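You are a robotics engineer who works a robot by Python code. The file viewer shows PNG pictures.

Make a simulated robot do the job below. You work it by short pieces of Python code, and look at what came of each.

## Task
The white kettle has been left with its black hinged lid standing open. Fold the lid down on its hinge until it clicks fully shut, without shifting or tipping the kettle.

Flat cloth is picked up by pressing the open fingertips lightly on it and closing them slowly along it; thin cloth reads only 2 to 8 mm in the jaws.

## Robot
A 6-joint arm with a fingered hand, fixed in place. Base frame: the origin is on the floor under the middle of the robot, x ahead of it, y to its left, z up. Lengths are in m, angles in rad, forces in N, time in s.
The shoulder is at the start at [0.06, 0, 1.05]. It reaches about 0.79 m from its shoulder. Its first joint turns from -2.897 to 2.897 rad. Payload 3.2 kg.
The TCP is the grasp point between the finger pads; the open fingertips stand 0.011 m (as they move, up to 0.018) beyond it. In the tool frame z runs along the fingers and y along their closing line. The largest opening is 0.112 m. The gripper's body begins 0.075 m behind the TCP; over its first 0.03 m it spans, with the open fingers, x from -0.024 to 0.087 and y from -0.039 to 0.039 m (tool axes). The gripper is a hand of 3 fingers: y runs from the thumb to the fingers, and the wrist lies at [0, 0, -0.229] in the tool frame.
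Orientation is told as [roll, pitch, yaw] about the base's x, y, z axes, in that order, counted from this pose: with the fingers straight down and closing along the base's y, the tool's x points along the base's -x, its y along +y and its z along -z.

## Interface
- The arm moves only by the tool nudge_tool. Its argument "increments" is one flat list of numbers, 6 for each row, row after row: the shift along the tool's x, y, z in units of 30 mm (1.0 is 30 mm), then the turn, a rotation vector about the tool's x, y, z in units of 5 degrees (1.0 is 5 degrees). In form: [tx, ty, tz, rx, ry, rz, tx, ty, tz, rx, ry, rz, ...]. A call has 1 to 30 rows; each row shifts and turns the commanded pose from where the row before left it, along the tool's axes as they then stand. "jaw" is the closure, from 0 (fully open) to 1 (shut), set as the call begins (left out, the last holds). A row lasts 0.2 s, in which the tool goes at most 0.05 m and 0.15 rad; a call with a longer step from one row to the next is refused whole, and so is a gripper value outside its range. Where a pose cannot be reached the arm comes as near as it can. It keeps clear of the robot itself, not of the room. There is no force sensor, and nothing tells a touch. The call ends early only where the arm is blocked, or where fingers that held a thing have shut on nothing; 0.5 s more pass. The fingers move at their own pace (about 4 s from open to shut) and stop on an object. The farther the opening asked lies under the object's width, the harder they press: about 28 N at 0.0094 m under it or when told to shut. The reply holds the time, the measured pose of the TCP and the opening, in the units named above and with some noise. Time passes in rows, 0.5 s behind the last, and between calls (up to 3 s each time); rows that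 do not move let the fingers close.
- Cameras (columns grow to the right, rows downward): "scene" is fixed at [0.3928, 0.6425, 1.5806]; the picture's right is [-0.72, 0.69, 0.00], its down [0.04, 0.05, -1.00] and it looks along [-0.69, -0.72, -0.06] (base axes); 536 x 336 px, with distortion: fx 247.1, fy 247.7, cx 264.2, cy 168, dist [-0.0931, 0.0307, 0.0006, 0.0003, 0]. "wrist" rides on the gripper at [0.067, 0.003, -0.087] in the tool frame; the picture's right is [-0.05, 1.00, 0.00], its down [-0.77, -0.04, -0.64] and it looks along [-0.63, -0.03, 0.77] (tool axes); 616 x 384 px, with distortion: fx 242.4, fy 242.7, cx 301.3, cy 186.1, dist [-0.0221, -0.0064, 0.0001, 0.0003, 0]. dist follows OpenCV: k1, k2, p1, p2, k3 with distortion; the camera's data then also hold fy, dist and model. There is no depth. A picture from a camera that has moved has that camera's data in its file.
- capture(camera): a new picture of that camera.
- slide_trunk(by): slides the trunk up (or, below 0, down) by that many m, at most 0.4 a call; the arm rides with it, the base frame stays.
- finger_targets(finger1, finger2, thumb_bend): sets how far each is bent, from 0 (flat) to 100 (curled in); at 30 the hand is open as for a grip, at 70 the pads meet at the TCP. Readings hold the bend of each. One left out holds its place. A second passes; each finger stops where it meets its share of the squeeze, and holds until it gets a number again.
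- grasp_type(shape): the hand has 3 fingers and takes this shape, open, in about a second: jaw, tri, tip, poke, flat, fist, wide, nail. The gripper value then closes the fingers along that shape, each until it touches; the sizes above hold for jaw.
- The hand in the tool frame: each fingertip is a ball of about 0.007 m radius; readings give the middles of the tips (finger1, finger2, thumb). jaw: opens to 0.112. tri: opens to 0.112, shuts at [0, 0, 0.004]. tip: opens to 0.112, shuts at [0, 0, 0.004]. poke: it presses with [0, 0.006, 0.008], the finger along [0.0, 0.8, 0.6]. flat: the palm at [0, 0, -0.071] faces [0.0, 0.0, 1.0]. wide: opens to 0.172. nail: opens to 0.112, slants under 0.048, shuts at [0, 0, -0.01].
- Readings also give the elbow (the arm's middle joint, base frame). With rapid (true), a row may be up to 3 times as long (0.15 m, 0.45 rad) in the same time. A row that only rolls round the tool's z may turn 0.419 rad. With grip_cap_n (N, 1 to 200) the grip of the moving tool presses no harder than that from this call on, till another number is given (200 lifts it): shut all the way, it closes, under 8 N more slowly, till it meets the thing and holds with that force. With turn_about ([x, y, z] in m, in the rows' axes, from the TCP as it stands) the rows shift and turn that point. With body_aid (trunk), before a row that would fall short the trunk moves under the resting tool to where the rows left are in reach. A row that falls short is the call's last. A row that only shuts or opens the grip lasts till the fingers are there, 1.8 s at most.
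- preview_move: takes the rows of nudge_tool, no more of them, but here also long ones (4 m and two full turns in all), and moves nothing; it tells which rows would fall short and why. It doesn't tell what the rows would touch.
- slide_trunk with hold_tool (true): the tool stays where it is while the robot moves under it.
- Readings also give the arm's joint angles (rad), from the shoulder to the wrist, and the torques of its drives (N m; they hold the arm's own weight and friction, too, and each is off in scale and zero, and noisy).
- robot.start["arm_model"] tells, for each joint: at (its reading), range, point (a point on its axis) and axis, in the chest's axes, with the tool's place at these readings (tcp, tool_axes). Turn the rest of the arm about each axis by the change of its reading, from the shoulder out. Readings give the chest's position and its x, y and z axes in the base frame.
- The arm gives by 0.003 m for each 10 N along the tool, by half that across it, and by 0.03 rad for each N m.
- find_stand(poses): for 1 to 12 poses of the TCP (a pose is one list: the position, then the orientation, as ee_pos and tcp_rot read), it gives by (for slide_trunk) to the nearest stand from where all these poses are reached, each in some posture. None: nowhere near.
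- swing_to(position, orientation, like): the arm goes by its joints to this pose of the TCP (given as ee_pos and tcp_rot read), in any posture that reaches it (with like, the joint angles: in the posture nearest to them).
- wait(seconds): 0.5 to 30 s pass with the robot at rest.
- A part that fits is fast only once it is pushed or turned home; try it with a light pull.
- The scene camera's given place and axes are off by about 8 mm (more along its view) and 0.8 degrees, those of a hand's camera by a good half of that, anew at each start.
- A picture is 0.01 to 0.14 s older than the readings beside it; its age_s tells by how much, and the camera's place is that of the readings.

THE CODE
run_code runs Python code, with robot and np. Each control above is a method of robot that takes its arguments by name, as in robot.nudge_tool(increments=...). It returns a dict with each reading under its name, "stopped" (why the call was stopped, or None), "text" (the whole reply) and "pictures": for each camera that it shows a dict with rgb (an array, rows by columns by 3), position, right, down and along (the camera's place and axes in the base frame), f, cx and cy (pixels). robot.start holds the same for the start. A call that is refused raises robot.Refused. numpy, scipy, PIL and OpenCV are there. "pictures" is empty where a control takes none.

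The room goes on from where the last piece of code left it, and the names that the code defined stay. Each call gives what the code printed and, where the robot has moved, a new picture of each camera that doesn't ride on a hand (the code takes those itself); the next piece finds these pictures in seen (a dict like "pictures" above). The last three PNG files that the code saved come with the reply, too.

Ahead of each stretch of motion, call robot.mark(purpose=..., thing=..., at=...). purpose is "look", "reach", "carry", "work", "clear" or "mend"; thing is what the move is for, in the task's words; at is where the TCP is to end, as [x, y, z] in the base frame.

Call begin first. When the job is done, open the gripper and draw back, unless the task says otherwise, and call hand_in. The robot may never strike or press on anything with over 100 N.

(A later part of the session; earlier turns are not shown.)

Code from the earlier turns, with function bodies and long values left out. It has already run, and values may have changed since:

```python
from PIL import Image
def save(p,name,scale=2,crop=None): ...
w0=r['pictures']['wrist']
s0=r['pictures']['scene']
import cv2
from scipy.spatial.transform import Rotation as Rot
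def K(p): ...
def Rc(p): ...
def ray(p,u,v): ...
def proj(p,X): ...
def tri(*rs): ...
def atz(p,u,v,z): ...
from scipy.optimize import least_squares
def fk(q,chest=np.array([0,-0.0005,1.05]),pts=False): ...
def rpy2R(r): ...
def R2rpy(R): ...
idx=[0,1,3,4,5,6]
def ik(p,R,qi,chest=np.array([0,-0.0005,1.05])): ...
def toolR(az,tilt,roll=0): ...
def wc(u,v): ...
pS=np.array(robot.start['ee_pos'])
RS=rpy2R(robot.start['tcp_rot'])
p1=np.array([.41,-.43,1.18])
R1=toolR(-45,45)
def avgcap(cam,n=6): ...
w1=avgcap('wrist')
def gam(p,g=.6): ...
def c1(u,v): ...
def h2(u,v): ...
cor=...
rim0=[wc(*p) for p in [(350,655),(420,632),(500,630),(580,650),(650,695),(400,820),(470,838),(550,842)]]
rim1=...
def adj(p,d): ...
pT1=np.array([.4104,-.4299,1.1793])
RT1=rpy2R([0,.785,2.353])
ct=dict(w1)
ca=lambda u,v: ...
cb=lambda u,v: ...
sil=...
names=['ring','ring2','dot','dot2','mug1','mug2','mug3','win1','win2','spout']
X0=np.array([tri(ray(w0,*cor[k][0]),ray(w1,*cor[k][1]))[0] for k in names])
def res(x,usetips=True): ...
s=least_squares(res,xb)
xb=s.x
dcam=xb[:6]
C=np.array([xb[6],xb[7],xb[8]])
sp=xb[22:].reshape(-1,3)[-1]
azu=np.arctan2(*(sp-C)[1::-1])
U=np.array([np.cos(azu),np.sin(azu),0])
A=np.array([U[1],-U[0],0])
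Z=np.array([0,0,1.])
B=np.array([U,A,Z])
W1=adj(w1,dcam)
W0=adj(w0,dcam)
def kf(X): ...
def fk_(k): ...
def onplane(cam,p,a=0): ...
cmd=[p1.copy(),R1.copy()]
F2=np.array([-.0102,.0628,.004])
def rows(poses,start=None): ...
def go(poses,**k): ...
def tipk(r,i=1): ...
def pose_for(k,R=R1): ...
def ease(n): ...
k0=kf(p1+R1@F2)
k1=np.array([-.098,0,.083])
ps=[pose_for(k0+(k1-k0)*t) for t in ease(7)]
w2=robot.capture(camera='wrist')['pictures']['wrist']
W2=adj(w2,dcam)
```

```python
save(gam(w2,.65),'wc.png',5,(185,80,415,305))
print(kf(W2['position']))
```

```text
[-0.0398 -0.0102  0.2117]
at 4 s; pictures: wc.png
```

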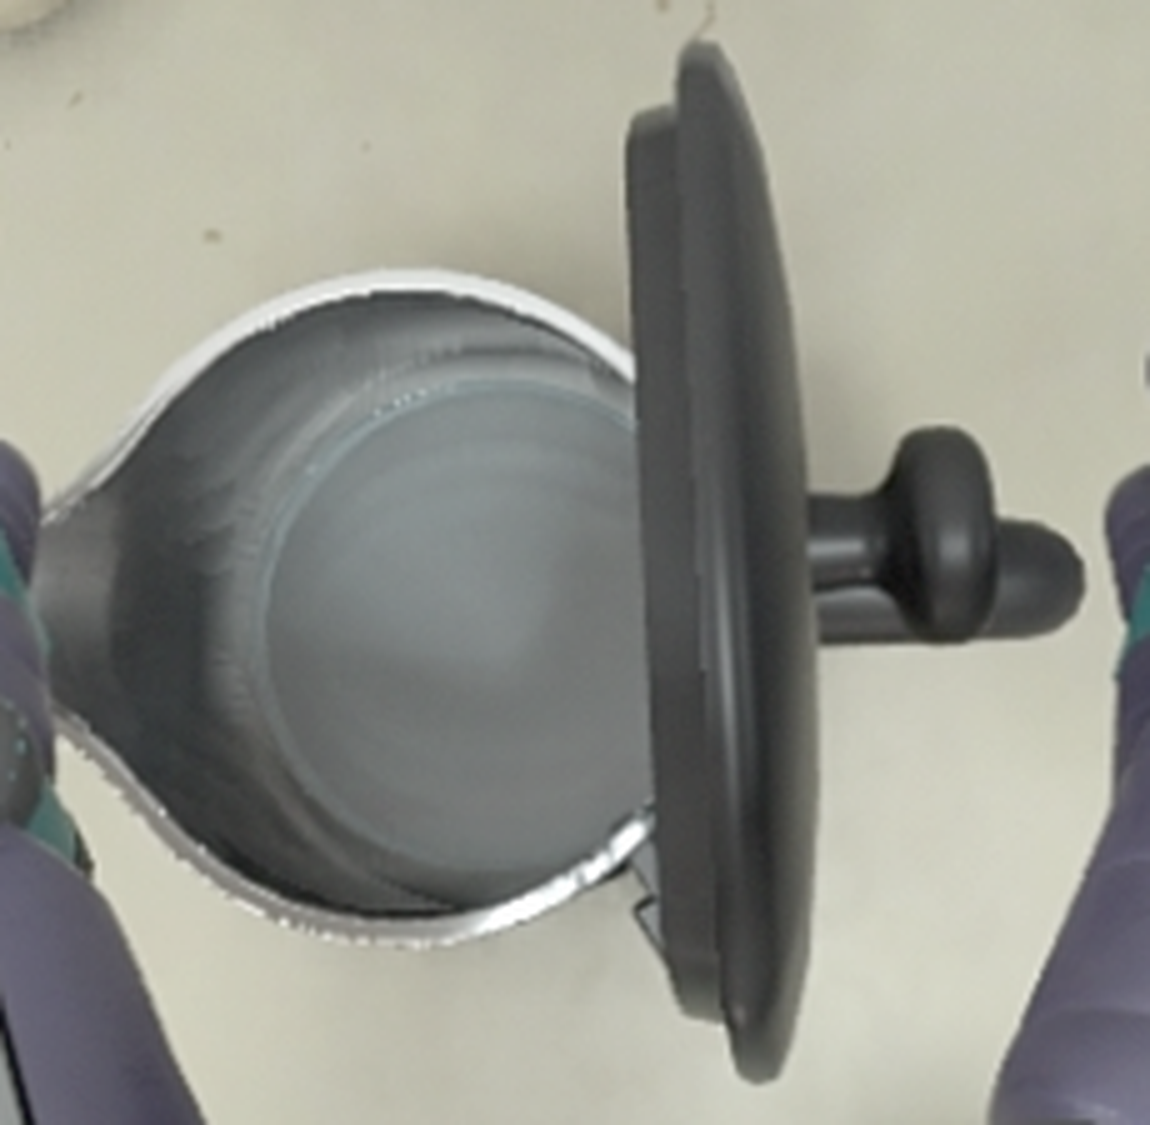

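```python
def c2(u,v): return 185+u/5-.5,80+v/5-.5
rim2=[c2(*p) for p in [(625,365),(560,320),(490,290),(410,279),(330,290),(250,325),(185,380),(165,830),(230,885),(310,922),(400,932),(490,918),(570,882),(640,825)]]
def f(c):
    return np.concatenate([np.linalg.norm(np.array([atz(cam,*p,c[2]) for p in pts])[:,:2]-c[:2],axis=1)-c[3] for cam,pts in((W1,rim1),(W2,rim2))])
s=least_squares(f,xb[6:10]);print(s.x,kf(s.x[:3]),np.abs(s.fun).max())
for n,(a,b) in dict(knobtop=((912,445),(996,532)),knobmid=((882,445),(945,534)),stem=((785,457),(810,543)),cornerN=((678,660),(668,950)),cornerF=((650,140),(627,150))).items():
    X,e=tri(ray(W1,*c1(*a)),ray(W2,*c2(*b)));print(n,kf(X),e[0])
# silhouette fit
s1p=[c1(*p) for p in [(686,85),(697,76),(710,85),(735,170),(760,280),(778,390),(793,560),(798,720),(785,820),(757,868),(740,850),(705,826),(690,760),(675,660),(660,400),(648,150)]]
s2p=[c2(*p) for p in [(680,60),(700,39),(722,52),(760,125),(788,260),(803,420),(819,700),(814,880),(800,1030),(762,1083),(735,1068),(690,1015),(666,950),(650,700),(637,420),(626,150),(640,114)]]
s0p=[wc(*p) for p in [(400,740),(392,820),(375,885)]]
def lidpts(x):
    Lu,La,Lz,th,yaw,Rf,tf,Rs,ds,fc,hd=x
    e=np.array([np.cos(th),0,np.sin(th)]);n=np.array([-np.sin(th),0,np.cos(th)]);a=np.array([0,1.,0])
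    Ry=Rot.from_rotvec([0,0,yaw]).as_matrix();e,n,a=Ry@e,Ry@n,Ry@a
    def ring(r,h):
        t0=np.arccos(min(1,fc/max(r,1e-6)));t=np.linspace(t0,2*np.pi-t0,60)
        return np.array([Lu,La,Lz])+np.outer(r*np.cos(t),e)+np.outer(r*np.sin(t),a)+h*n
    top=np.vstack([ring(Rf-.001,0),ring(Rf,tf/2)]+[ring((Rf-.001)*q,tf+hd*(1-q*q)) for q in np.linspace(0.05,1,10)])
    sk=np.vstack([ring(Rs,0.0),ring(Rs,-ds)]);return top,sk
from scipy.spatial import ConvexHull
def sdist(P,pts):
    E=ConvexHull(P).equations;return (np.array(pts)@E[:,:2].T+E[:,2]).max(1)
def f(x):
    parts=lidpts(x);r=[]
    for cam,pts,w in((W1,s1p,1),(W2,s2p,1),(W0,s0p,.5)):
        r.append(w*np.min([sdist(proj(cam,fk_(P)),pts) for P in parts],0))
    return np.concatenate(r)
s=least_squares(f,[-.049,0,.064,1.4,0,.059,.004,.053,.006,.038,.006],x_scale=[.001]*3+[.02,.02]+[.001]*6);xl=s.x;print(xl,np.degrees(xl[3]),s.fun.round(1))
th0=xl[3];Rm=np.array([[np.cos(th0),-np.sin(th0)],[np.sin(th0),np.cos(th0)]]);H=np.linalg.solve(np.eye(2)-Rm,xl[[0,2]]);print('hinge',H)
```

```text
[ 0.4942 -0.4677  1.007   0.0586] [-0.0002  0.0018 -0.0052] 0.0015217117047343354
knobtop [-0.0797  0.0004  0.0801] 0.0012203440096477617
knobmid [-0.0749  0.0007  0.0795] 0.0006900582816809999
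stem [-0.0606  0.0008  0.0771] 0.0006061486851509287
cornerN [-0.0419 -0.037   0.099 ] 0.00048218122146065037
cornerF [-0.0425  0.039   0.0969] 0.000506382249298561
[-0.051   0.0008  0.0623  1.483   0.0062  0.0589  0.0064  0.0524  0.0054
  0.0415  0.0054] 84.97126820080659 [ 0.7  0.7 -1.6 -3.3 -2.2 -1.5 -0.7  0.6 -0.2 -0.3 -0.1 -0.3  0.5  1.3
  1.1  0.8 -0.7  1.5 -0.6  1.3  2.   0.7  0.6  0.3 -0.3  0.5 -0.4 -0.2
 -0.2 -0.5 -0.7 -0.6  0.3 -0.2 -0.   0.2]
hinge [-0.0595  0.0033]
at 4 s; pictures: none, as the robot has not moved
```

```python
def blob(p,uv,rad=5):
    g=p['rgb'].astype(float)[:,:,2];u,v=int(round(uv[0])),int(round(uv[1]))
    pt=g[max(v-rad,0):v+rad+1,max(u-rad,0):u+rad+1];w=np.clip(np.percentile(pt,70)-pt,0,None);w=np.clip(w-.3*w.max(),0,None)
    yy,xx=np.indices(pt.shape);return (max(u-rad,0)+(w*xx).sum()/w.sum(),max(v-rad,0)+(w*yy).sum()/w.sum())
m12=[((485,18),(463,38),8),((142,608),(69,735),11),((98,327),(14,405),6),((478,197),(455,254),3),((381,265),(340,335),0),((637,26),(643,47),13)]
m12=[(blob(w1,h2(*a),r_),blob(w2,h2(*b),r_)) for a,b,r_ in m12 if r_]
o2={'ring':h2(328,255),'mug1':h2(311,66),'mug2':h2(135,96)}
def res3(y):
    x=y[6:];r=[res(x),y[:6]/np.array([.001]*3+[.002]*3)]
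    b=adj(adj(w1,x[:6]),x[16:22]);c=adj(adj(w2,x[:6]),y[:6]);X=x[22:].reshape(-1,3);zt=X[:4,2].mean()
    for k,p in o2.items(): r.append((proj(c,X[names.index(k)])[0]-p)/.6)
    for p,q in m12: r.append((proj(c,atz(b,*p,zt))[0]-q)/.6)
    P=np.array([atz(c,*p,x[8]) for p in rim2]);r.append((np.linalg.norm(P[:,:2]-x[6:8],axis=1)-x[9])/.0007)
    return np.concatenate(r)
s=least_squares(res3,np.r_[np.zeros(6),xb]);y=s.x;x=y[6:];print(s.cost,y[:6],x[:6],x[6:10],x[10:22],kf(x[6:9]))
V1=adj(adj(w1,x[:6]),x[16:22]);V2=adj(adj(w2,x[:6]),y[:6])
for n,(a,b) in dict(knobtop=((912,445),(996,532)),knobmid=((882,445),(945,534)),stem=((785,457),(810,543)),cornerN=((678,660),(668,950)),cornerF=((650,140),(627,150))).items():
    X,e=tri(ray(V1,*c1(*a)),ray(V2,*c2(*b)));print(n,kf(X),e[0])
def f(x):
    parts=lidpts(x);r=[]
    for cam,pts,w in((V1,s1p,1),(V2,s2p,1),(W0,s0p,.5)):
        r.append(w*np.min([sdist(proj(cam,fk_(P)),pts) for P in parts],0))
    return np.concatenate(r)
s=least_squares(f,[-.049,0,.064,1.4,0,.059,.004,.053,.006,.038,.006],x_scale=[.001]*3+[.02,.02]+[.001]*6,loss='soft_l1');xl=s.x;print(xl,np.degrees(xl[3]),s.fun.round(1))
```

```text
11.157841002836427 [-0.0007  0.0004 -0.0001 -0.0004  0.     -0.0002] [ 0.0002  0.0013 -0.0123  0.0047  0.0035  0.0036] [ 0.4935 -0.4676  1.0106  0.0577] [-0.0004 -0.0004  0.0002  0.0007 -0.0005  0.0012  0.0003 -0.0003 -0.0002
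  0.0001  0.0001 -0.    ] [-0.0005  0.0012 -0.0016]
knobtop [-0.0793  0.0001  0.081 ] 0.0005653675954778521
knobmid [-0.0745  0.0004  0.0807] 3.8735325932086964e-05
stem [-0.0603  0.0004  0.0787] 3.091749135761698e-05
cornerN [-0.0416 -0.0371  0.1005] 0.00011433814608884895
cornerF [-0.0423  0.0375  0.0997] 9.30458662519782e-05
[-0.0516  0.0003  0.064   1.4365  0.0114  0.0584  0.0056  0.0521  0.005
  0.0387  0.0056] 82.3051053105614 [-0.   0.4 -1.2 -1.7 -1.1 -0.8 -0.5  0.6 -0.3 -0.2 -0.3  0.2 -0.  -0.1
 -0.1 -0.2 -0.4  1.4 -0.8  1.6  1.7  0.1  0.   0.2  0.1  0.3  0.1 -0.3
  0.   0.1 -0.   0.1  0.2  0.2  0.1  0.1]
at 4 s; pictures: none, as the robot has not moved
```

```python
H=np.array([-.063,.003]);rb=.0824;ph0=np.radians(24.4)
def arc(deg):
    t=ph0+np.radians(deg);return np.array([H[0]+rb*np.cos(t),.001,H[1]+rb*np.sin(t)])
degs=[87,82,76,69,61,53,45,37,29,22,16,12,10]
ps=[pose_for(arc(d)) for d in degs];print(arc(87),arc(10),arc(0))
print(robot.preview_move(increments=rows(ps))['text'])
robot.mark(purpose='work',thing='black hinged lid of the white kettle',at=ps[-1][0].tolist())
r3=go(ps)
w3=robot.capture(camera='wrist')['pictures']['wrist'];dcam=x[:6];W3=adj(w3,dcam);save(gam(w3,.7),'w.png')
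s3=robot.capture(camera='scene')['pictures']['scene'];save(gam(s3),'sc.png',9,(0,256,110,336))
```

```text
[-0.0931  0.001   0.0797] [0.005  0.001  0.0496] [0.012 0.001 0.037]
every row is in reach
fingertips at the last pose, as now bent (base frame): [[0.507, -0.474, 1.076], [0.497, -0.464, 1.062], [0.592, -0.379, 1.069]]
t: 7.1
ee_pos: [0.5439, -0.4227, 1.072]
tcp_rot: [-0.002, 0.787, 2.352]
grip_width: 0.1118
shape: jaw
bend: [30.0, 30.0, 30.0]
fingertips: [[0.0097, 0.063, 0.0041], [-0.0102, 0.0629, 0.0036], [0.0004, -0.0645, 0.0038]]
joint angles: [0.693, 0.71, 0.0, 1.059, -0.298, 0.686, 1.566]
joint torques: [-0.17, -12.23, -0.16, -4.34, -0.06, -0.48, 0.05]
elbow: [0.2314, -0.1406, 1.2506]
joints allow a turn about the tool's z of: [1.396, -4.538]
trunk travel left (down, up): [-0.533, 0.057]
chest position: [0.0003, -0.0007, 1.0492]
chest axes: [[1.0, 0.0, 0.0], [0.0, 1.0, 0.0], [0.0, 0.0, 1.0]] None
finger2 [0.004  0.0003 0.05  ] cmd err [-0.0008 -0.0005  0.0002]
at 7 s; pictures: scene, w.png, sc.png
```

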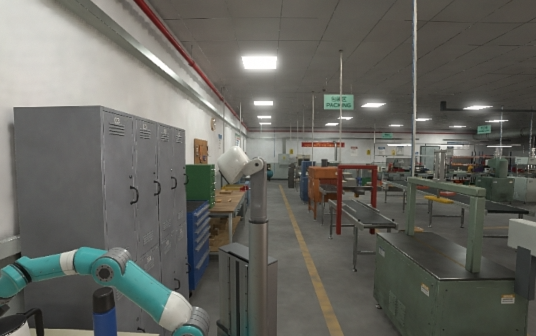

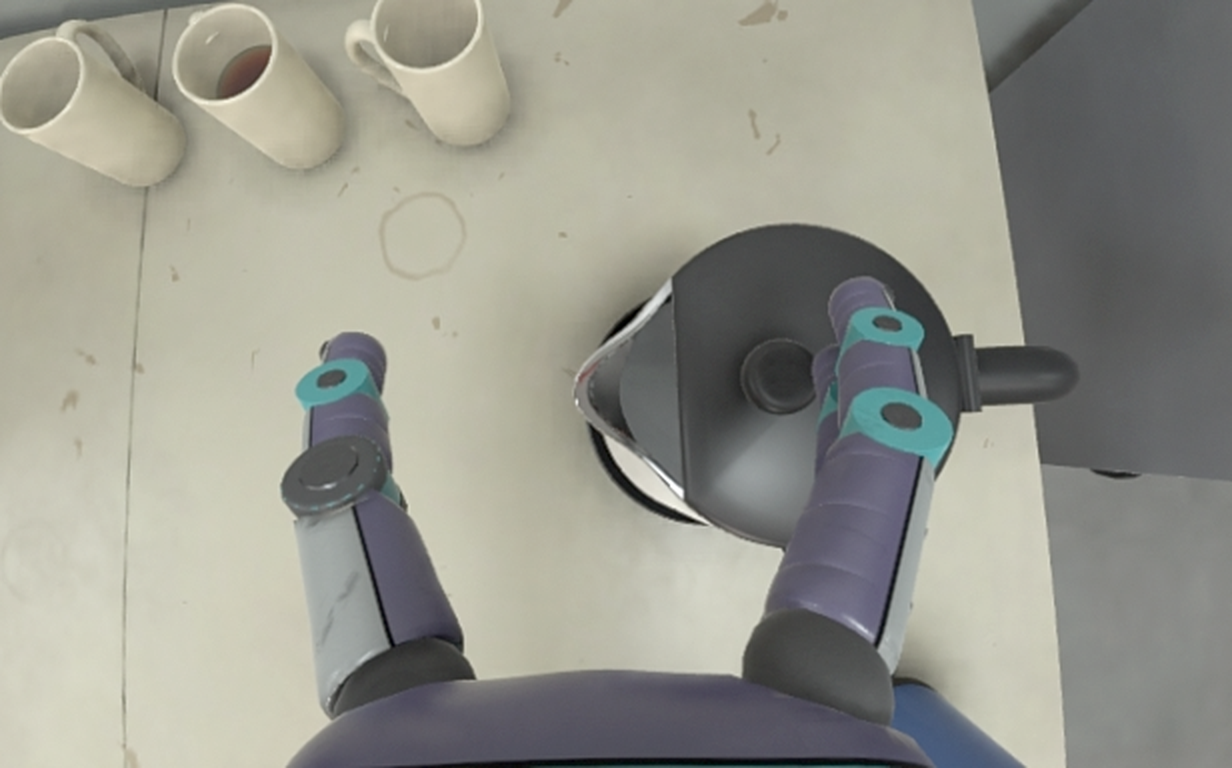

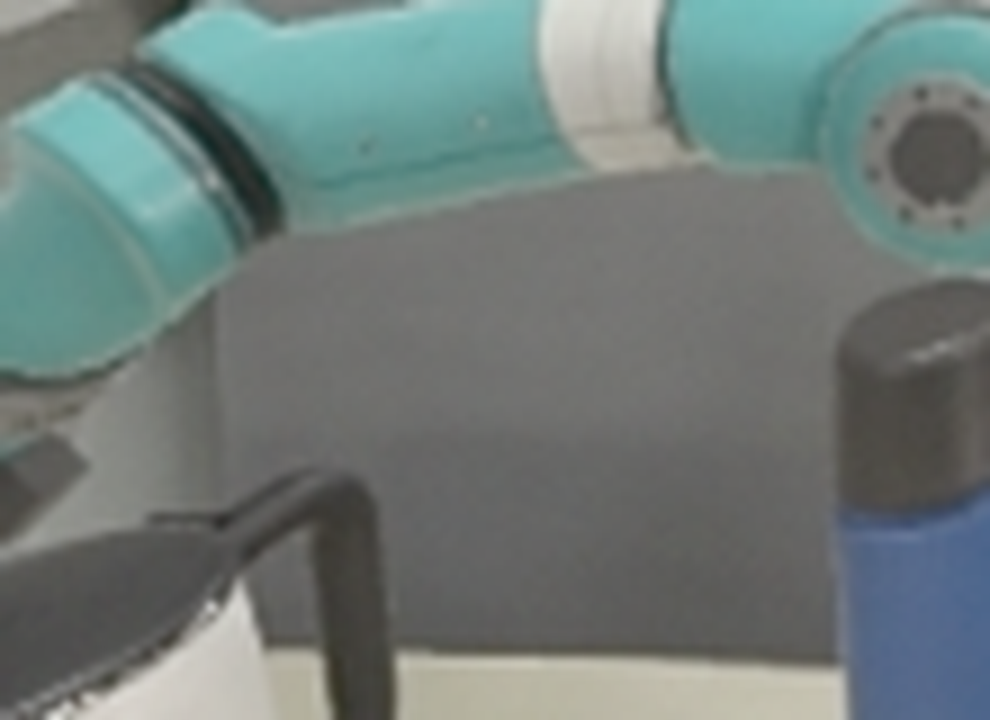

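```python
save(gam(w3,.6),'wc.png',6,(275,100,445,285))
for z in (.030,.034,.038):
    print(z,'knob',kf(atz(W3,*h2(781,375),C[2]+z-.004)))
for z in (.002,.006,.010):
    print(z,'corners',kf(atz(W3,*h2(671,279),C[2]+z)),kf(atz(W3,*h2(685,500),C[2]+z)))
print('spout',kf(atz(W3,*h2(573,392),C[2]-.001)),kf(sp),'hinge',kf(atz(W3,*h2(968,373),C[2]+.004)))
```

```text
0.03 knob [0.0121 0.0019 0.026 ]
0.034 knob [0.0135 0.0016 0.03  ]
0.038 knob [0.0148 0.0013 0.034 ]
0.002 corners [0.0414 0.0419 0.002 ] [ 0.0418 -0.0388  0.002 ]
0.006 corners [0.0419 0.0407 0.006 ] [ 0.0423 -0.0381  0.006 ]
0.01 corners [0.0424 0.0395 0.01  ] [ 0.0428 -0.0375  0.01  ]
spout [ 0.0802  0.002  -0.001 ] [0.0797 0.     0.0006] hinge [-0.0624  0.0006  0.004 ]
at 7 s; pictures: wc.png
```

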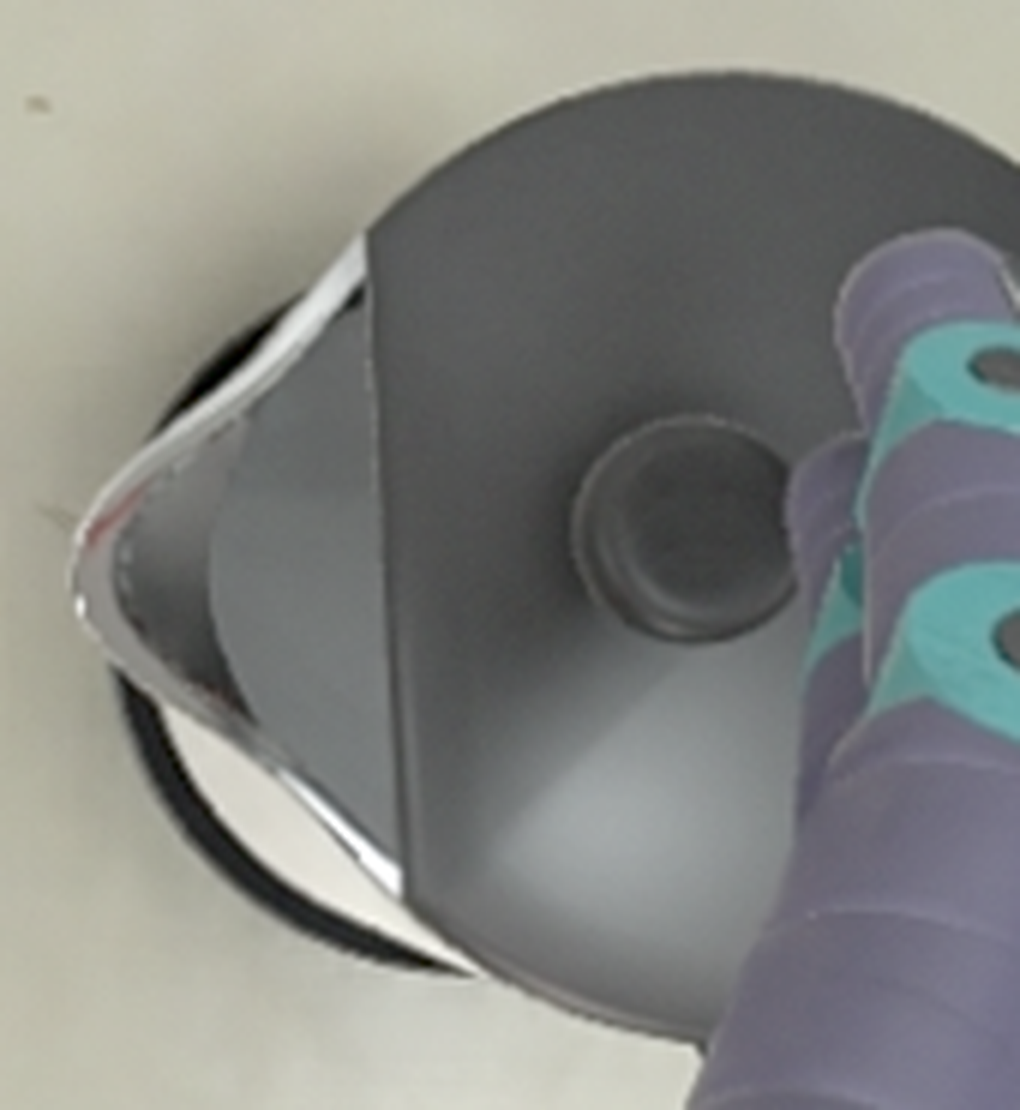

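```python
def force(r,ref):
    q=np.array(r['joint angles']);J=[]
    for i in idx:
        d=np.zeros(7);d[i]=1e-5;a,Ra=fk(q+d);b,Rb=fk(q-d);J.append((a+Ra@F2-b-Rb@F2)/2e-5)
    dt=(np.array(r['joint torques'])-np.array(ref['joint torques']))[idx]
    return B@np.linalg.lstsq(np.array(J),-dt,rcond=None)[0]
ks=[[.0095,.0015,.046],[.0125,.0015,.042],[.0135,.0015,.039],[.014,.0015,.0365],[.0145,.0015,.034]]
ps=[pose_for(np.array(k)) for k in ks]
robot.mark(purpose='work',thing='black hinged lid of the white kettle',at=ps[-1][0].tolist())
r4=go(ps);print('force',force(r4,r3))
w4=robot.capture(camera='wrist')['pictures']['wrist'];W4=adj(w4,dcam);save(gam(w4,.6),'wc.png',6,(285,95,470,290))
s4=robot.capture(camera='scene')['pictures']['scene'];save(gam(s4),'sc.png',9,(0,256,110,336))
```

```text
t: 8.4
ee_pos: [0.5518, -0.4157, 1.058]
tcp_rot: [0.005, 0.79, 2.356]
grip_width: 0.1118
shape: jaw
bend: [30.0, 29.0, 30.0]
fingertips: [[0.0097, 0.063, 0.0041], [-0.0105, 0.0645, 0.0038], [0.0004, -0.0645, 0.0038]]
joint angles: [0.672, 0.724, 0.0, 1.091, -0.326, 0.635, 1.628]
joint torques: [-0.26, -10.05, -0.16, -2.72, 0.15, 0.3, 0.27]
elbow: [0.2341, -0.1347, 1.2474]
joints allow a turn about the tool's z of: [1.396, -4.538]
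trunk travel left (down, up): [-0.533, 0.057]
chest position: [0.0002, -0.0005, 1.0493]
chest axes: [[1.0, 0.0, 0.0002], [0.0, 1.0, -0.0002], [-0.0002, 0.0002, 1.0]] None
finger2 [0.0129 0.001  0.0359] cmd err [0.0001 0.     0.0018]
force [-0.1392  1.1776  3.4183]
at 8 s; pictures: scene, wc.png, sc.png
```

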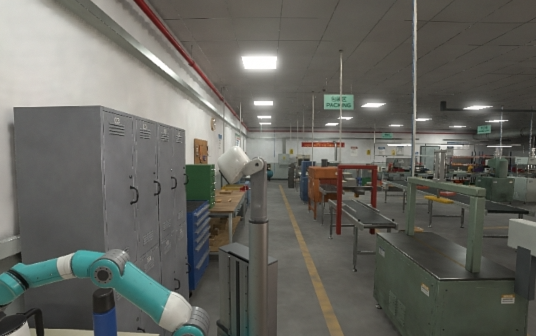

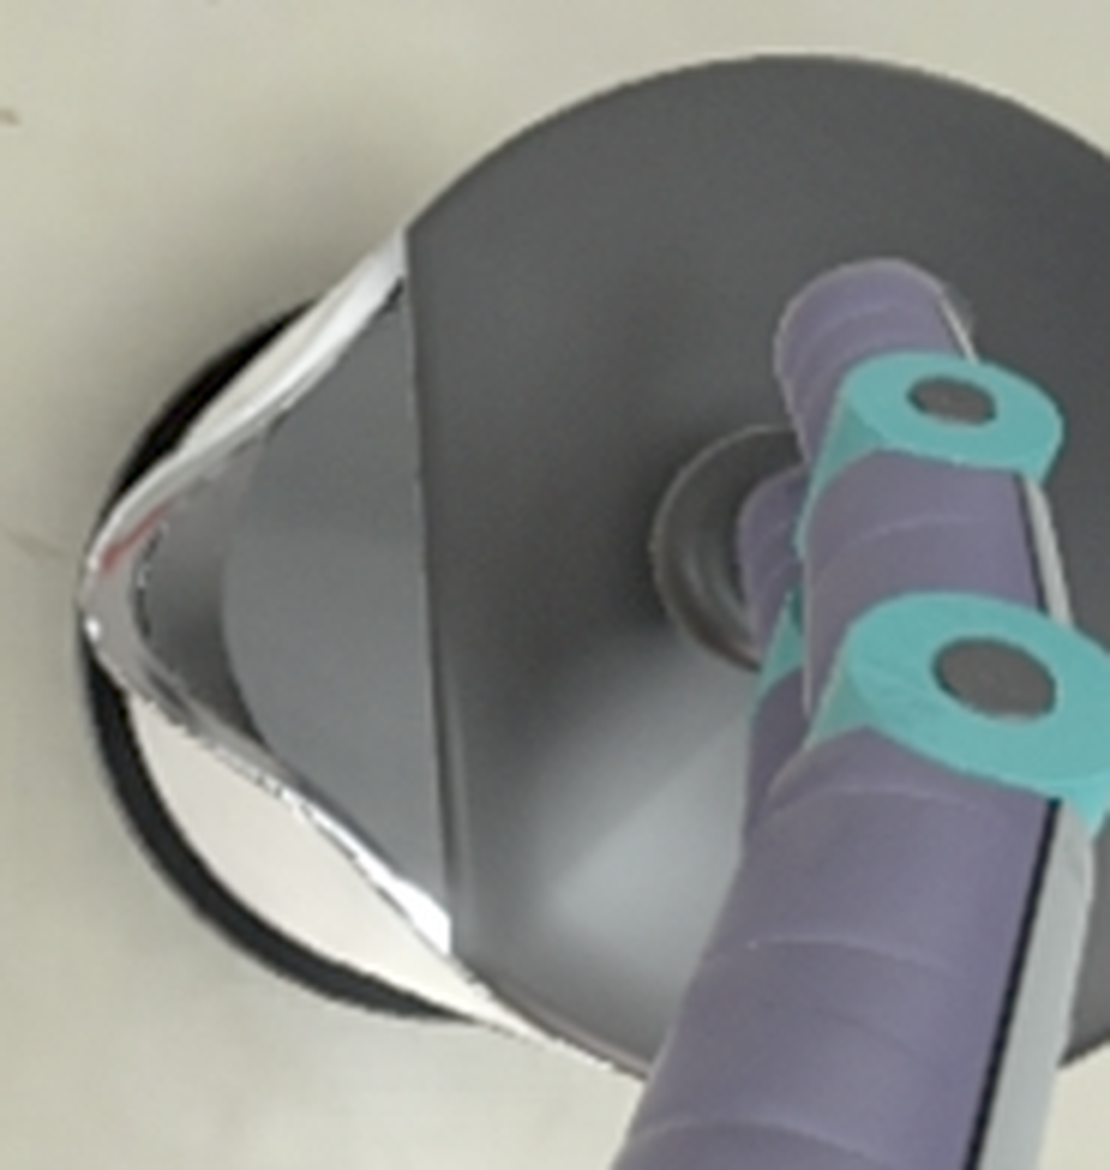

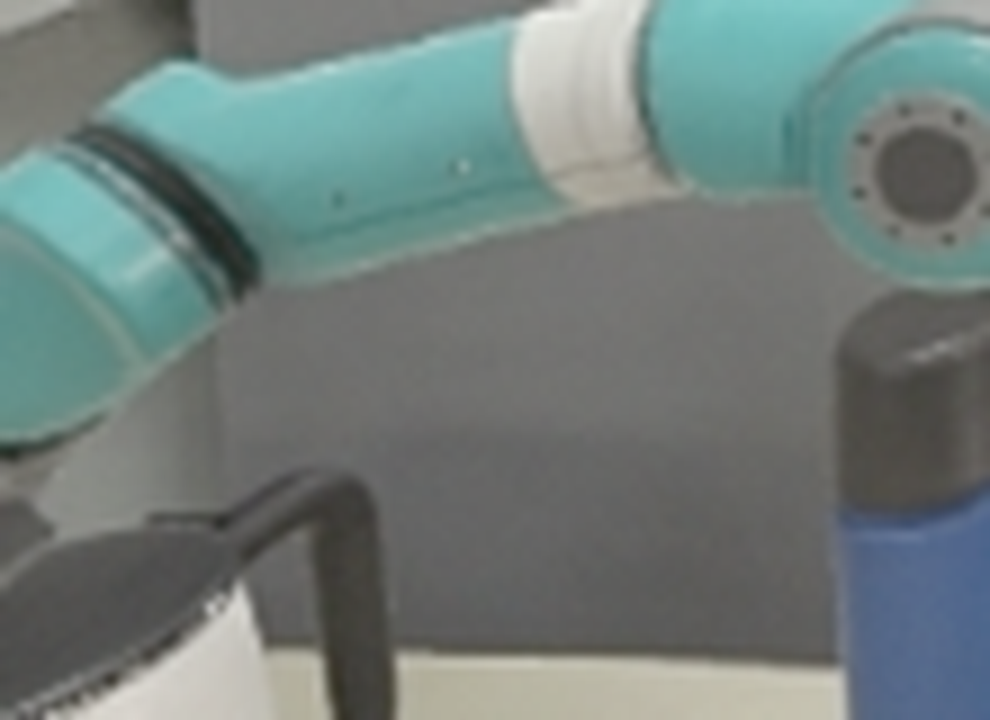

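```python
def ortho(cam,z,ur=(.095,-.02),ar=(.07,-.07),res=.00015):
    us=np.arange(ur[0],ur[1],-res);as_=np.arange(ar[0],ar[1],-res);uu,aa=np.meshgrid(us,as_)
    P=proj(cam,fk_(np.c_[uu.ravel(),aa.ravel(),np.full(uu.size,z)])).astype(np.float32).reshape(*uu.shape,2)
    return cv2.remap(gam(cam,.6)['rgb'],P[...,0],P[...,1],cv2.INTER_CUBIC)
Image.fromarray(np.hstack([ortho(W3,-.001),ortho(W4,-.001)])).save('o.png')
a=np.hstack([gam(p,.7)['rgb'][300:336,0:40] for p in (s0,s3,s4)]);Image.fromarray(a).resize((1440,432),Image.BICUBIC).save('sc.png')
```

```text
at 8 s; pictures: o.png, sc.png
```

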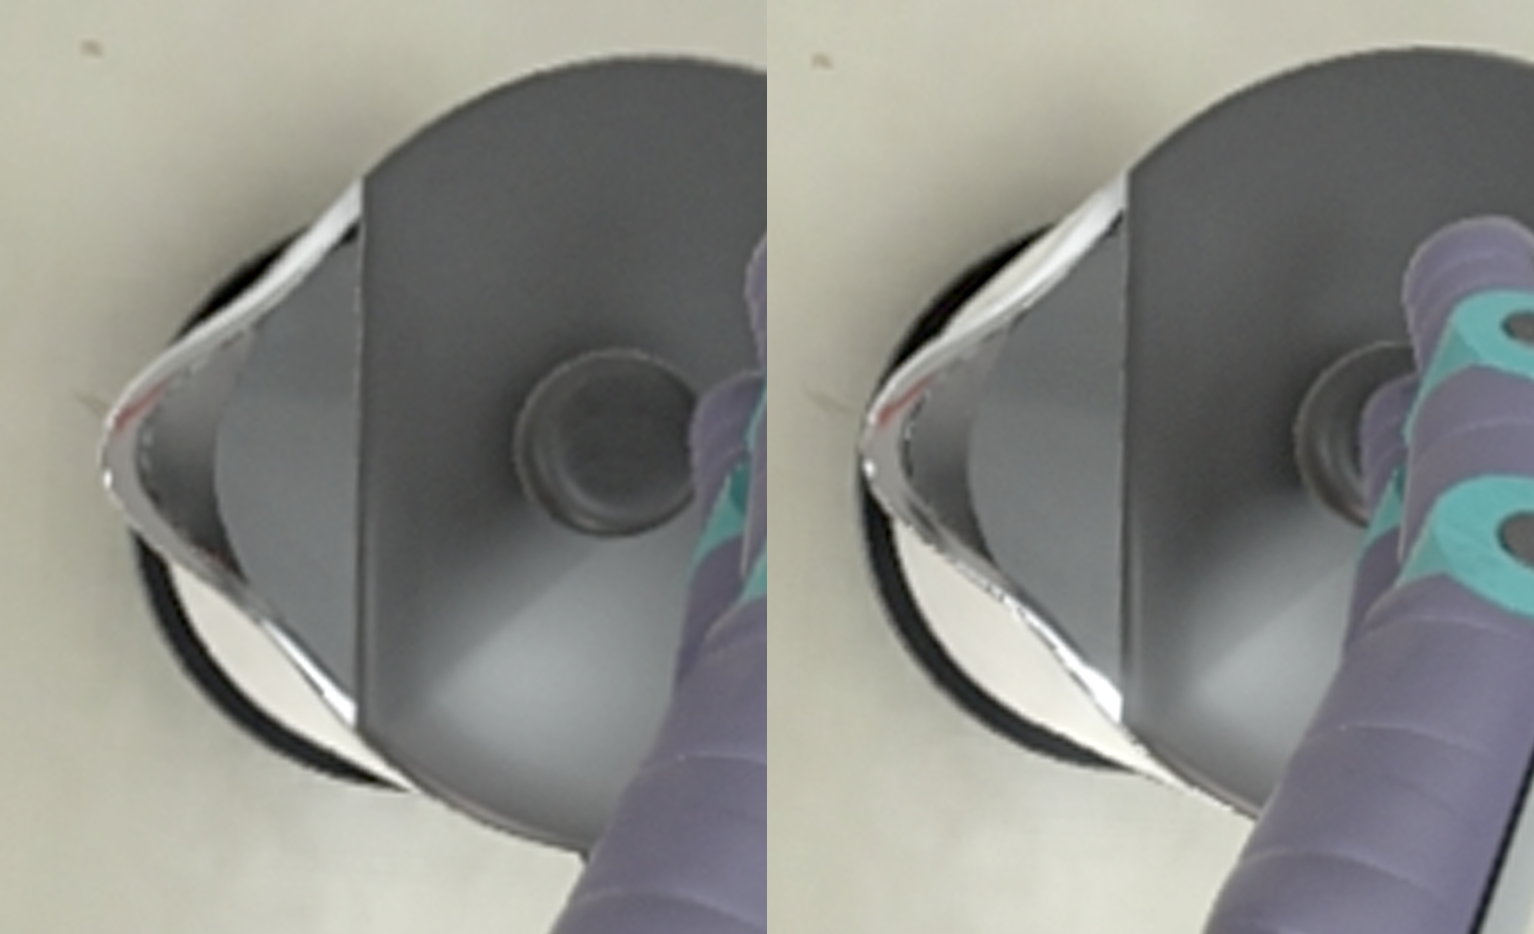

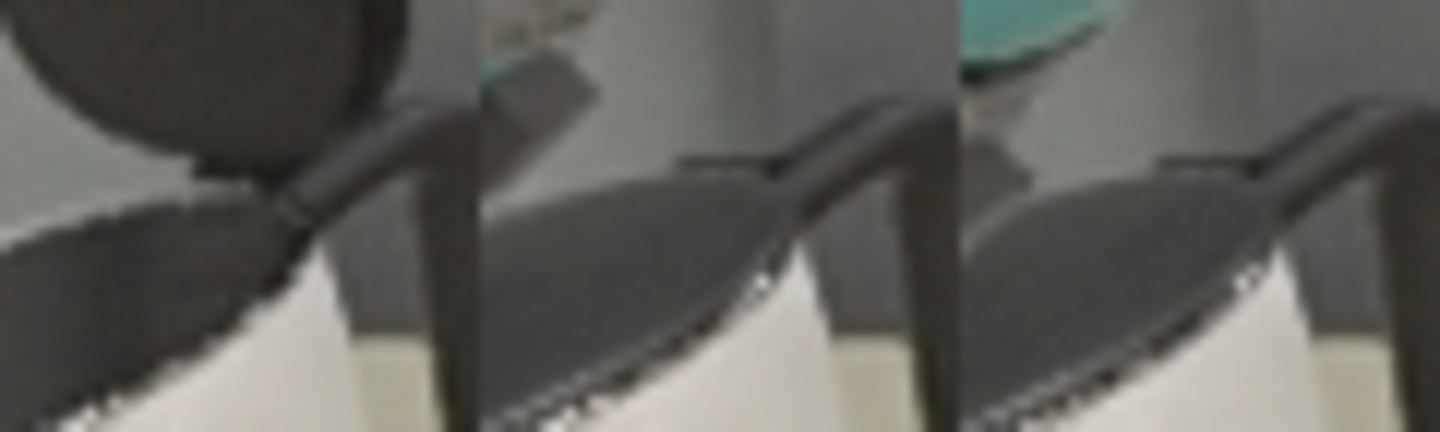

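```python
ks=[[.0155,.001,.032],[.0165,.0005,.030],[.0175,.0,.028]]
ps=[pose_for(np.array(k)) for k in ks]
robot.mark(purpose='work',thing='black hinged lid of the white kettle',at=ps[-1][0].tolist())
r5=go(ps);print('force',force(r5,r3))
w5=robot.capture(camera='wrist')['pictures']['wrist'];W5=adj(w5,dcam)
s5=robot.capture(camera='scene')['pictures']['scene']
Image.fromarray(np.hstack([ortho(W4,-.001),ortho(W5,-.001)])).save('o.png')
a=np.hstack([gam(p,.7)['rgb'][300:336,0:40] for p in (s3,s4,s5)]);Image.fromarray(a).resize((1440,432),Image.BICUBIC).save('sc.png')
```

```text
t: 9.5
ee_pos: [0.5527, -0.4114, 1.0555]
tcp_rot: [0.035, 0.793, 2.39]
grip_width: 0.1118
shape: jaw
bend: [30.0, 27.0, 30.0]
fingertips: [[0.0097, 0.063, 0.0041], [-0.0103, 0.0659, 0.0033], [0.0004, -0.0645, 0.0038]]
joint angles: [0.663, 0.721, 0.0, 1.11, -0.353, 0.616, 1.642]
joint torques: [0.11, -6.04, -0.1, 0.52, 0.84, 1.8, 0.73]
elbow: [0.2352, -0.1387, 1.2492]
joints allow a turn about the tool's z of: [1.396, -4.538]
trunk travel left (down, up): [-0.533, 0.057]
chest position: [-0.0001, -0.0003, 1.0493]
chest axes: [[1.0, 0.0001, 0.0004], [-0.0001, 1.0, -0.0005], [-0.0004, 0.0005, 1.0]] None
finger2 [ 0.0149 -0.0007  0.0353] cmd err [-0.      0.0011  0.0053]
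force [0.334  4.273  9.7566]
at 9 s; pictures: scene, o.png, sc.png
```

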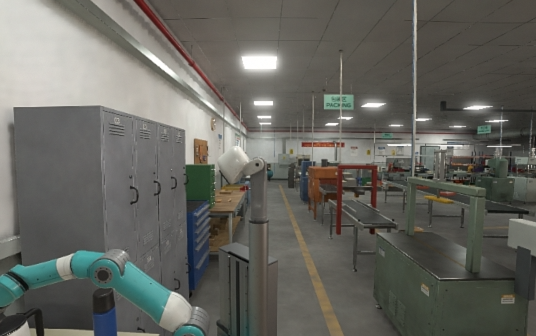

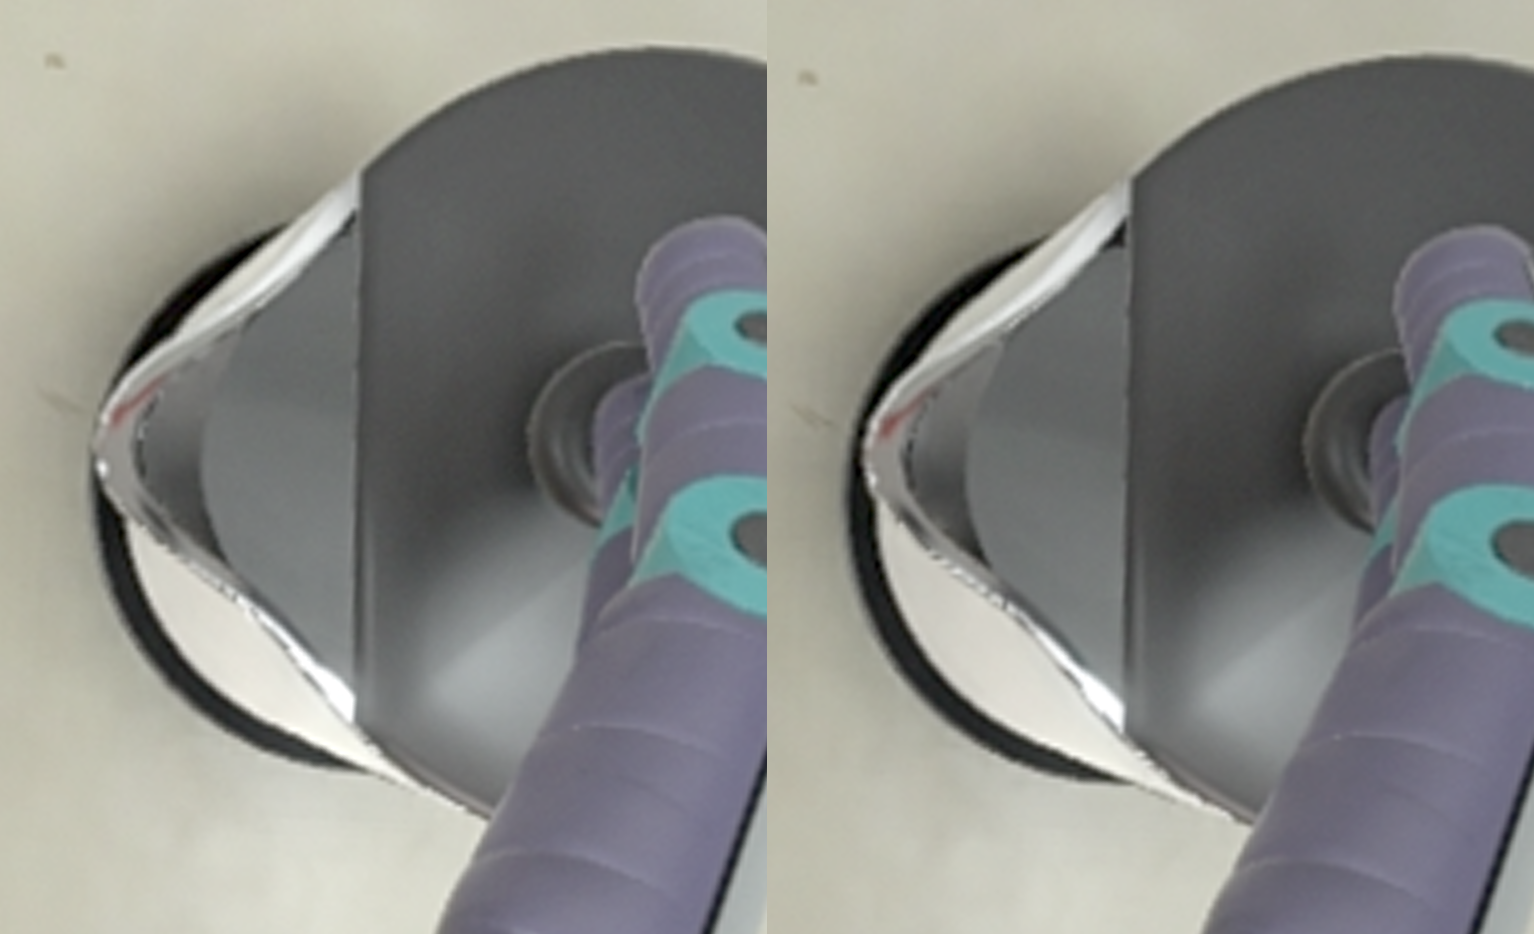

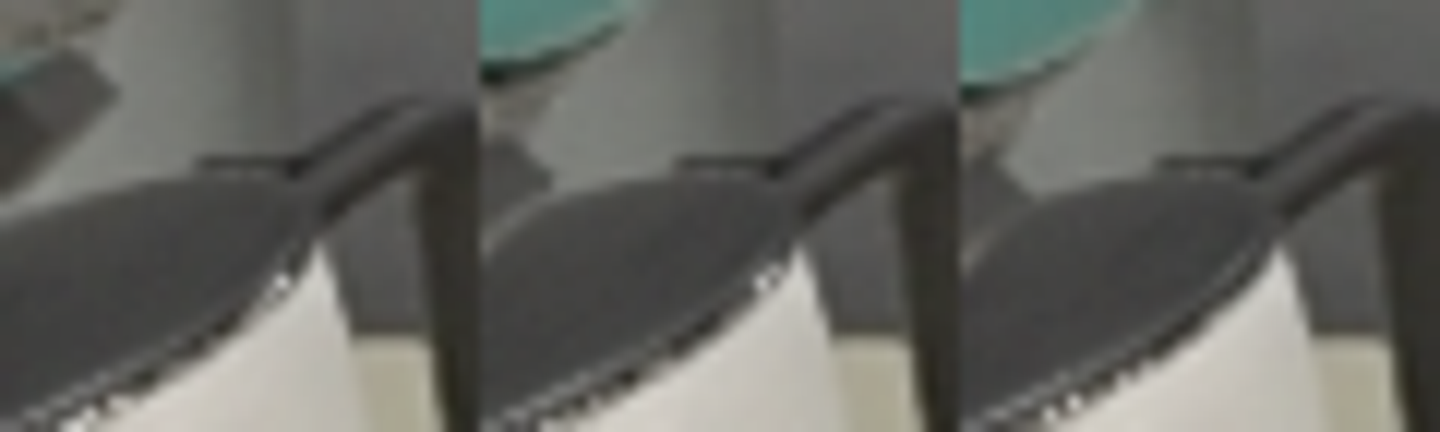

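```python
from scipy.ndimage import map_coordinates,gaussian_filter1d
def edges(cam,angs,z=.003,r0=.052,r1=.066):
    g=(cam['rgb'].astype(float)).mean(2);out=[]
    for t in np.radians(angs):
        rr=np.linspace(r0,r1,141);P=proj(cam,fk_(np.c_[rr*np.cos(t),rr*np.sin(t)+.001,np.full(141,z)]))
        v=map_coordinates(g,[P[:,1],P[:,0]],order=3);d=gaussian_filter1d(v,4,order=1);i=d.argmax();out.append(P[i])
    return np.array(out)
def fit_tilt(cam,E):
    def f(x):
        n=np.array([-np.sin(x[3]),0,np.cos(x[3])]);e=np.array([np.cos(x[3]),0,np.sin(x[3])]);h=np.array([-.063,0,.002]);r=[]
        for p in E:
            o,d=ray(cam,*p);o=kf(o);d=B@d;X=o+d*((h-o)@n)/(d@n)-h;r.append(np.hypot(X@e-x[0],X[1]-x[1])-x[2])
        return np.array(r)*1000
    s=least_squares(f,[.063,0,.059,0.],loss='soft_l1',f_scale=.15);sd=np.sqrt(np.diag(np.linalg.inv(s.jac.T@s.jac)))*s.fun.std()
    print(s.x[:3],'tilt',np.degrees(s.x[3]).round(2),'+-',np.degrees(sd[3]).round(2),'rms',s.fun.std().round(3));return s
ims=[]
for cam,an in((W3,np.r_[48:164:2,197:210:2,280:300:2]),(W4,np.r_[48:164:2,197:230:2,292:300:2]),(W5,np.r_[48:164:2,197:230:2,294:300:2])):
    E=edges(cam,an);fit_tilt(cam,E)
    im=cv2.resize(gam(cam,.7)['rgb'][90:300,320:540],None,fx=3,fy=3,interpolation=cv2.INTER_CUBIC)
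    for p in E: cv2.circle(im,(int((p[0]-320+.5)*3),int((p[1]-90+.5)*3)),1,(255,0,0),-1)
    ims.append(im)
Image.fromarray(np.hstack(ims)).save('o.png')
```

```text
[0.0613 0.0012 0.0596] tilt -0.42 +- 0.17 rms 0.082
[0.0614 0.0022 0.0596] tilt -0.32 +- 0.77 rms 0.536
[0.0609 0.0009 0.0598] tilt -0.43 +- 0.15 rms 0.105
at 9 s; pictures: o.png
```

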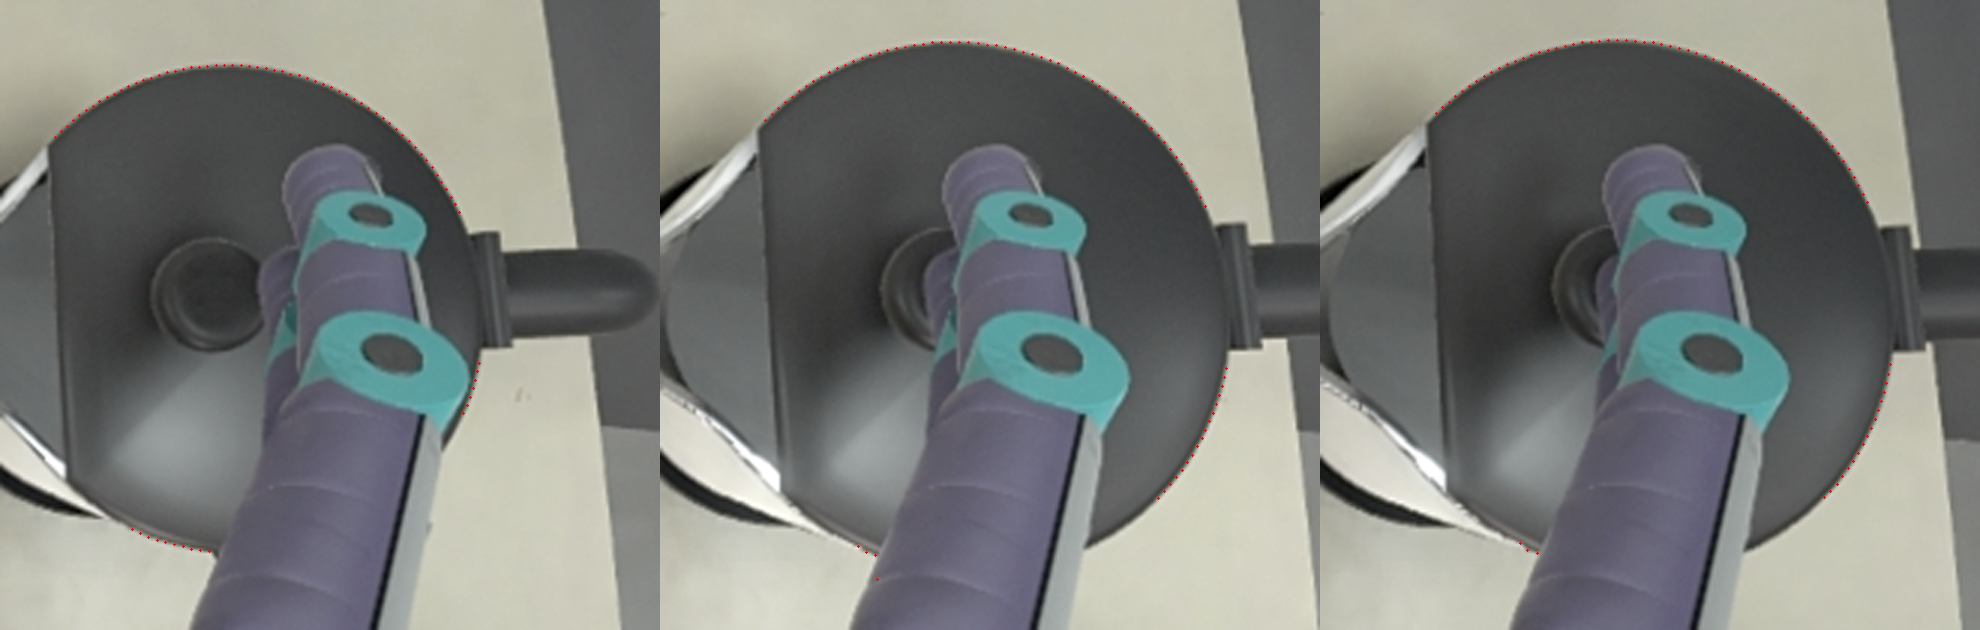

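```python
ks=[[.016,0,.036],[.015,-.002,.048],[.014,-.012,.066],[.012,-.032,.088],[.010,-.058,.108],[.008,-.082,.123],[.006,-.098,.132],[.005,-.105,.135]]
ps=[pose_for(np.array(k)) for k in ks]
print(robot.preview_move(increments=rows(ps))['text'])
robot.mark(purpose='clear',thing='black hinged lid of the white kettle',at=ps[-1][0].tolist())
r6=go(ps,jaw=0)
w6=robot.capture(camera='wrist')['pictures']['wrist'];W6=adj(w6,dcam);save(gam(w6,.8),'w.png')
c=proj(W6,fk_([0,0,0]))[0].astype(int);save(gam(w6,.6),'wc.png',6,(c[0]-90,max(0,c[1]-70),c[0]+100,c[1]+120))
fit_tilt(W6,edges(W6,np.r_[48:164:2,197:300:2]))
print('spout expected at',(proj(W6,sp)[0]+.5)*2)
```

```text
every row is in reach
fingertips at the last pose, as now bent (base frame): [[0.432, -0.4, 1.161], [0.419, -0.391, 1.148], [0.516, -0.305, 1.154]]
t: 11.6
ee_pos: [0.469, -0.3468, 1.1566]
tcp_rot: [0.001, 0.783, 2.356]
grip_width: 0.1117
shape: jaw
bend: [30.0, 30.0, 30.0]
fingertips: [[0.0097, 0.063, 0.0041], [-0.0108, 0.0632, 0.0043], [0.0004, -0.0645, 0.0038]]
joint angles: [0.668, 0.276, 0.0, 1.449, -0.333, 0.745, 1.573]
joint torques: [0.15, -9.16, -0.12, -4.18, -0.06, -0.37, -0.02]
elbow: [0.148, -0.0703, 1.3248]
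joints allow a turn about the tool's z of: [1.396, -4.538]
trunk travel left (down, up): [-0.533, 0.057]
chest position: [0.0004, -0.0007, 1.0492]
chest axes: [[1.0, 0.0, -0.0001], [0.0, 1.0, 0.0], [0.0001, 0.0, 1.0]] None
finger2 [ 0.0059 -0.1061  0.1338] cmd err [ 0.0003  0.0015 -0.0006]
[0.0616 0.0023 0.0596] tilt -0.8 +- 1.17 rms 0.982
spout expected at [580.727  218.7474]
at 12 s; pictures: scene, w.png, wc.png
```

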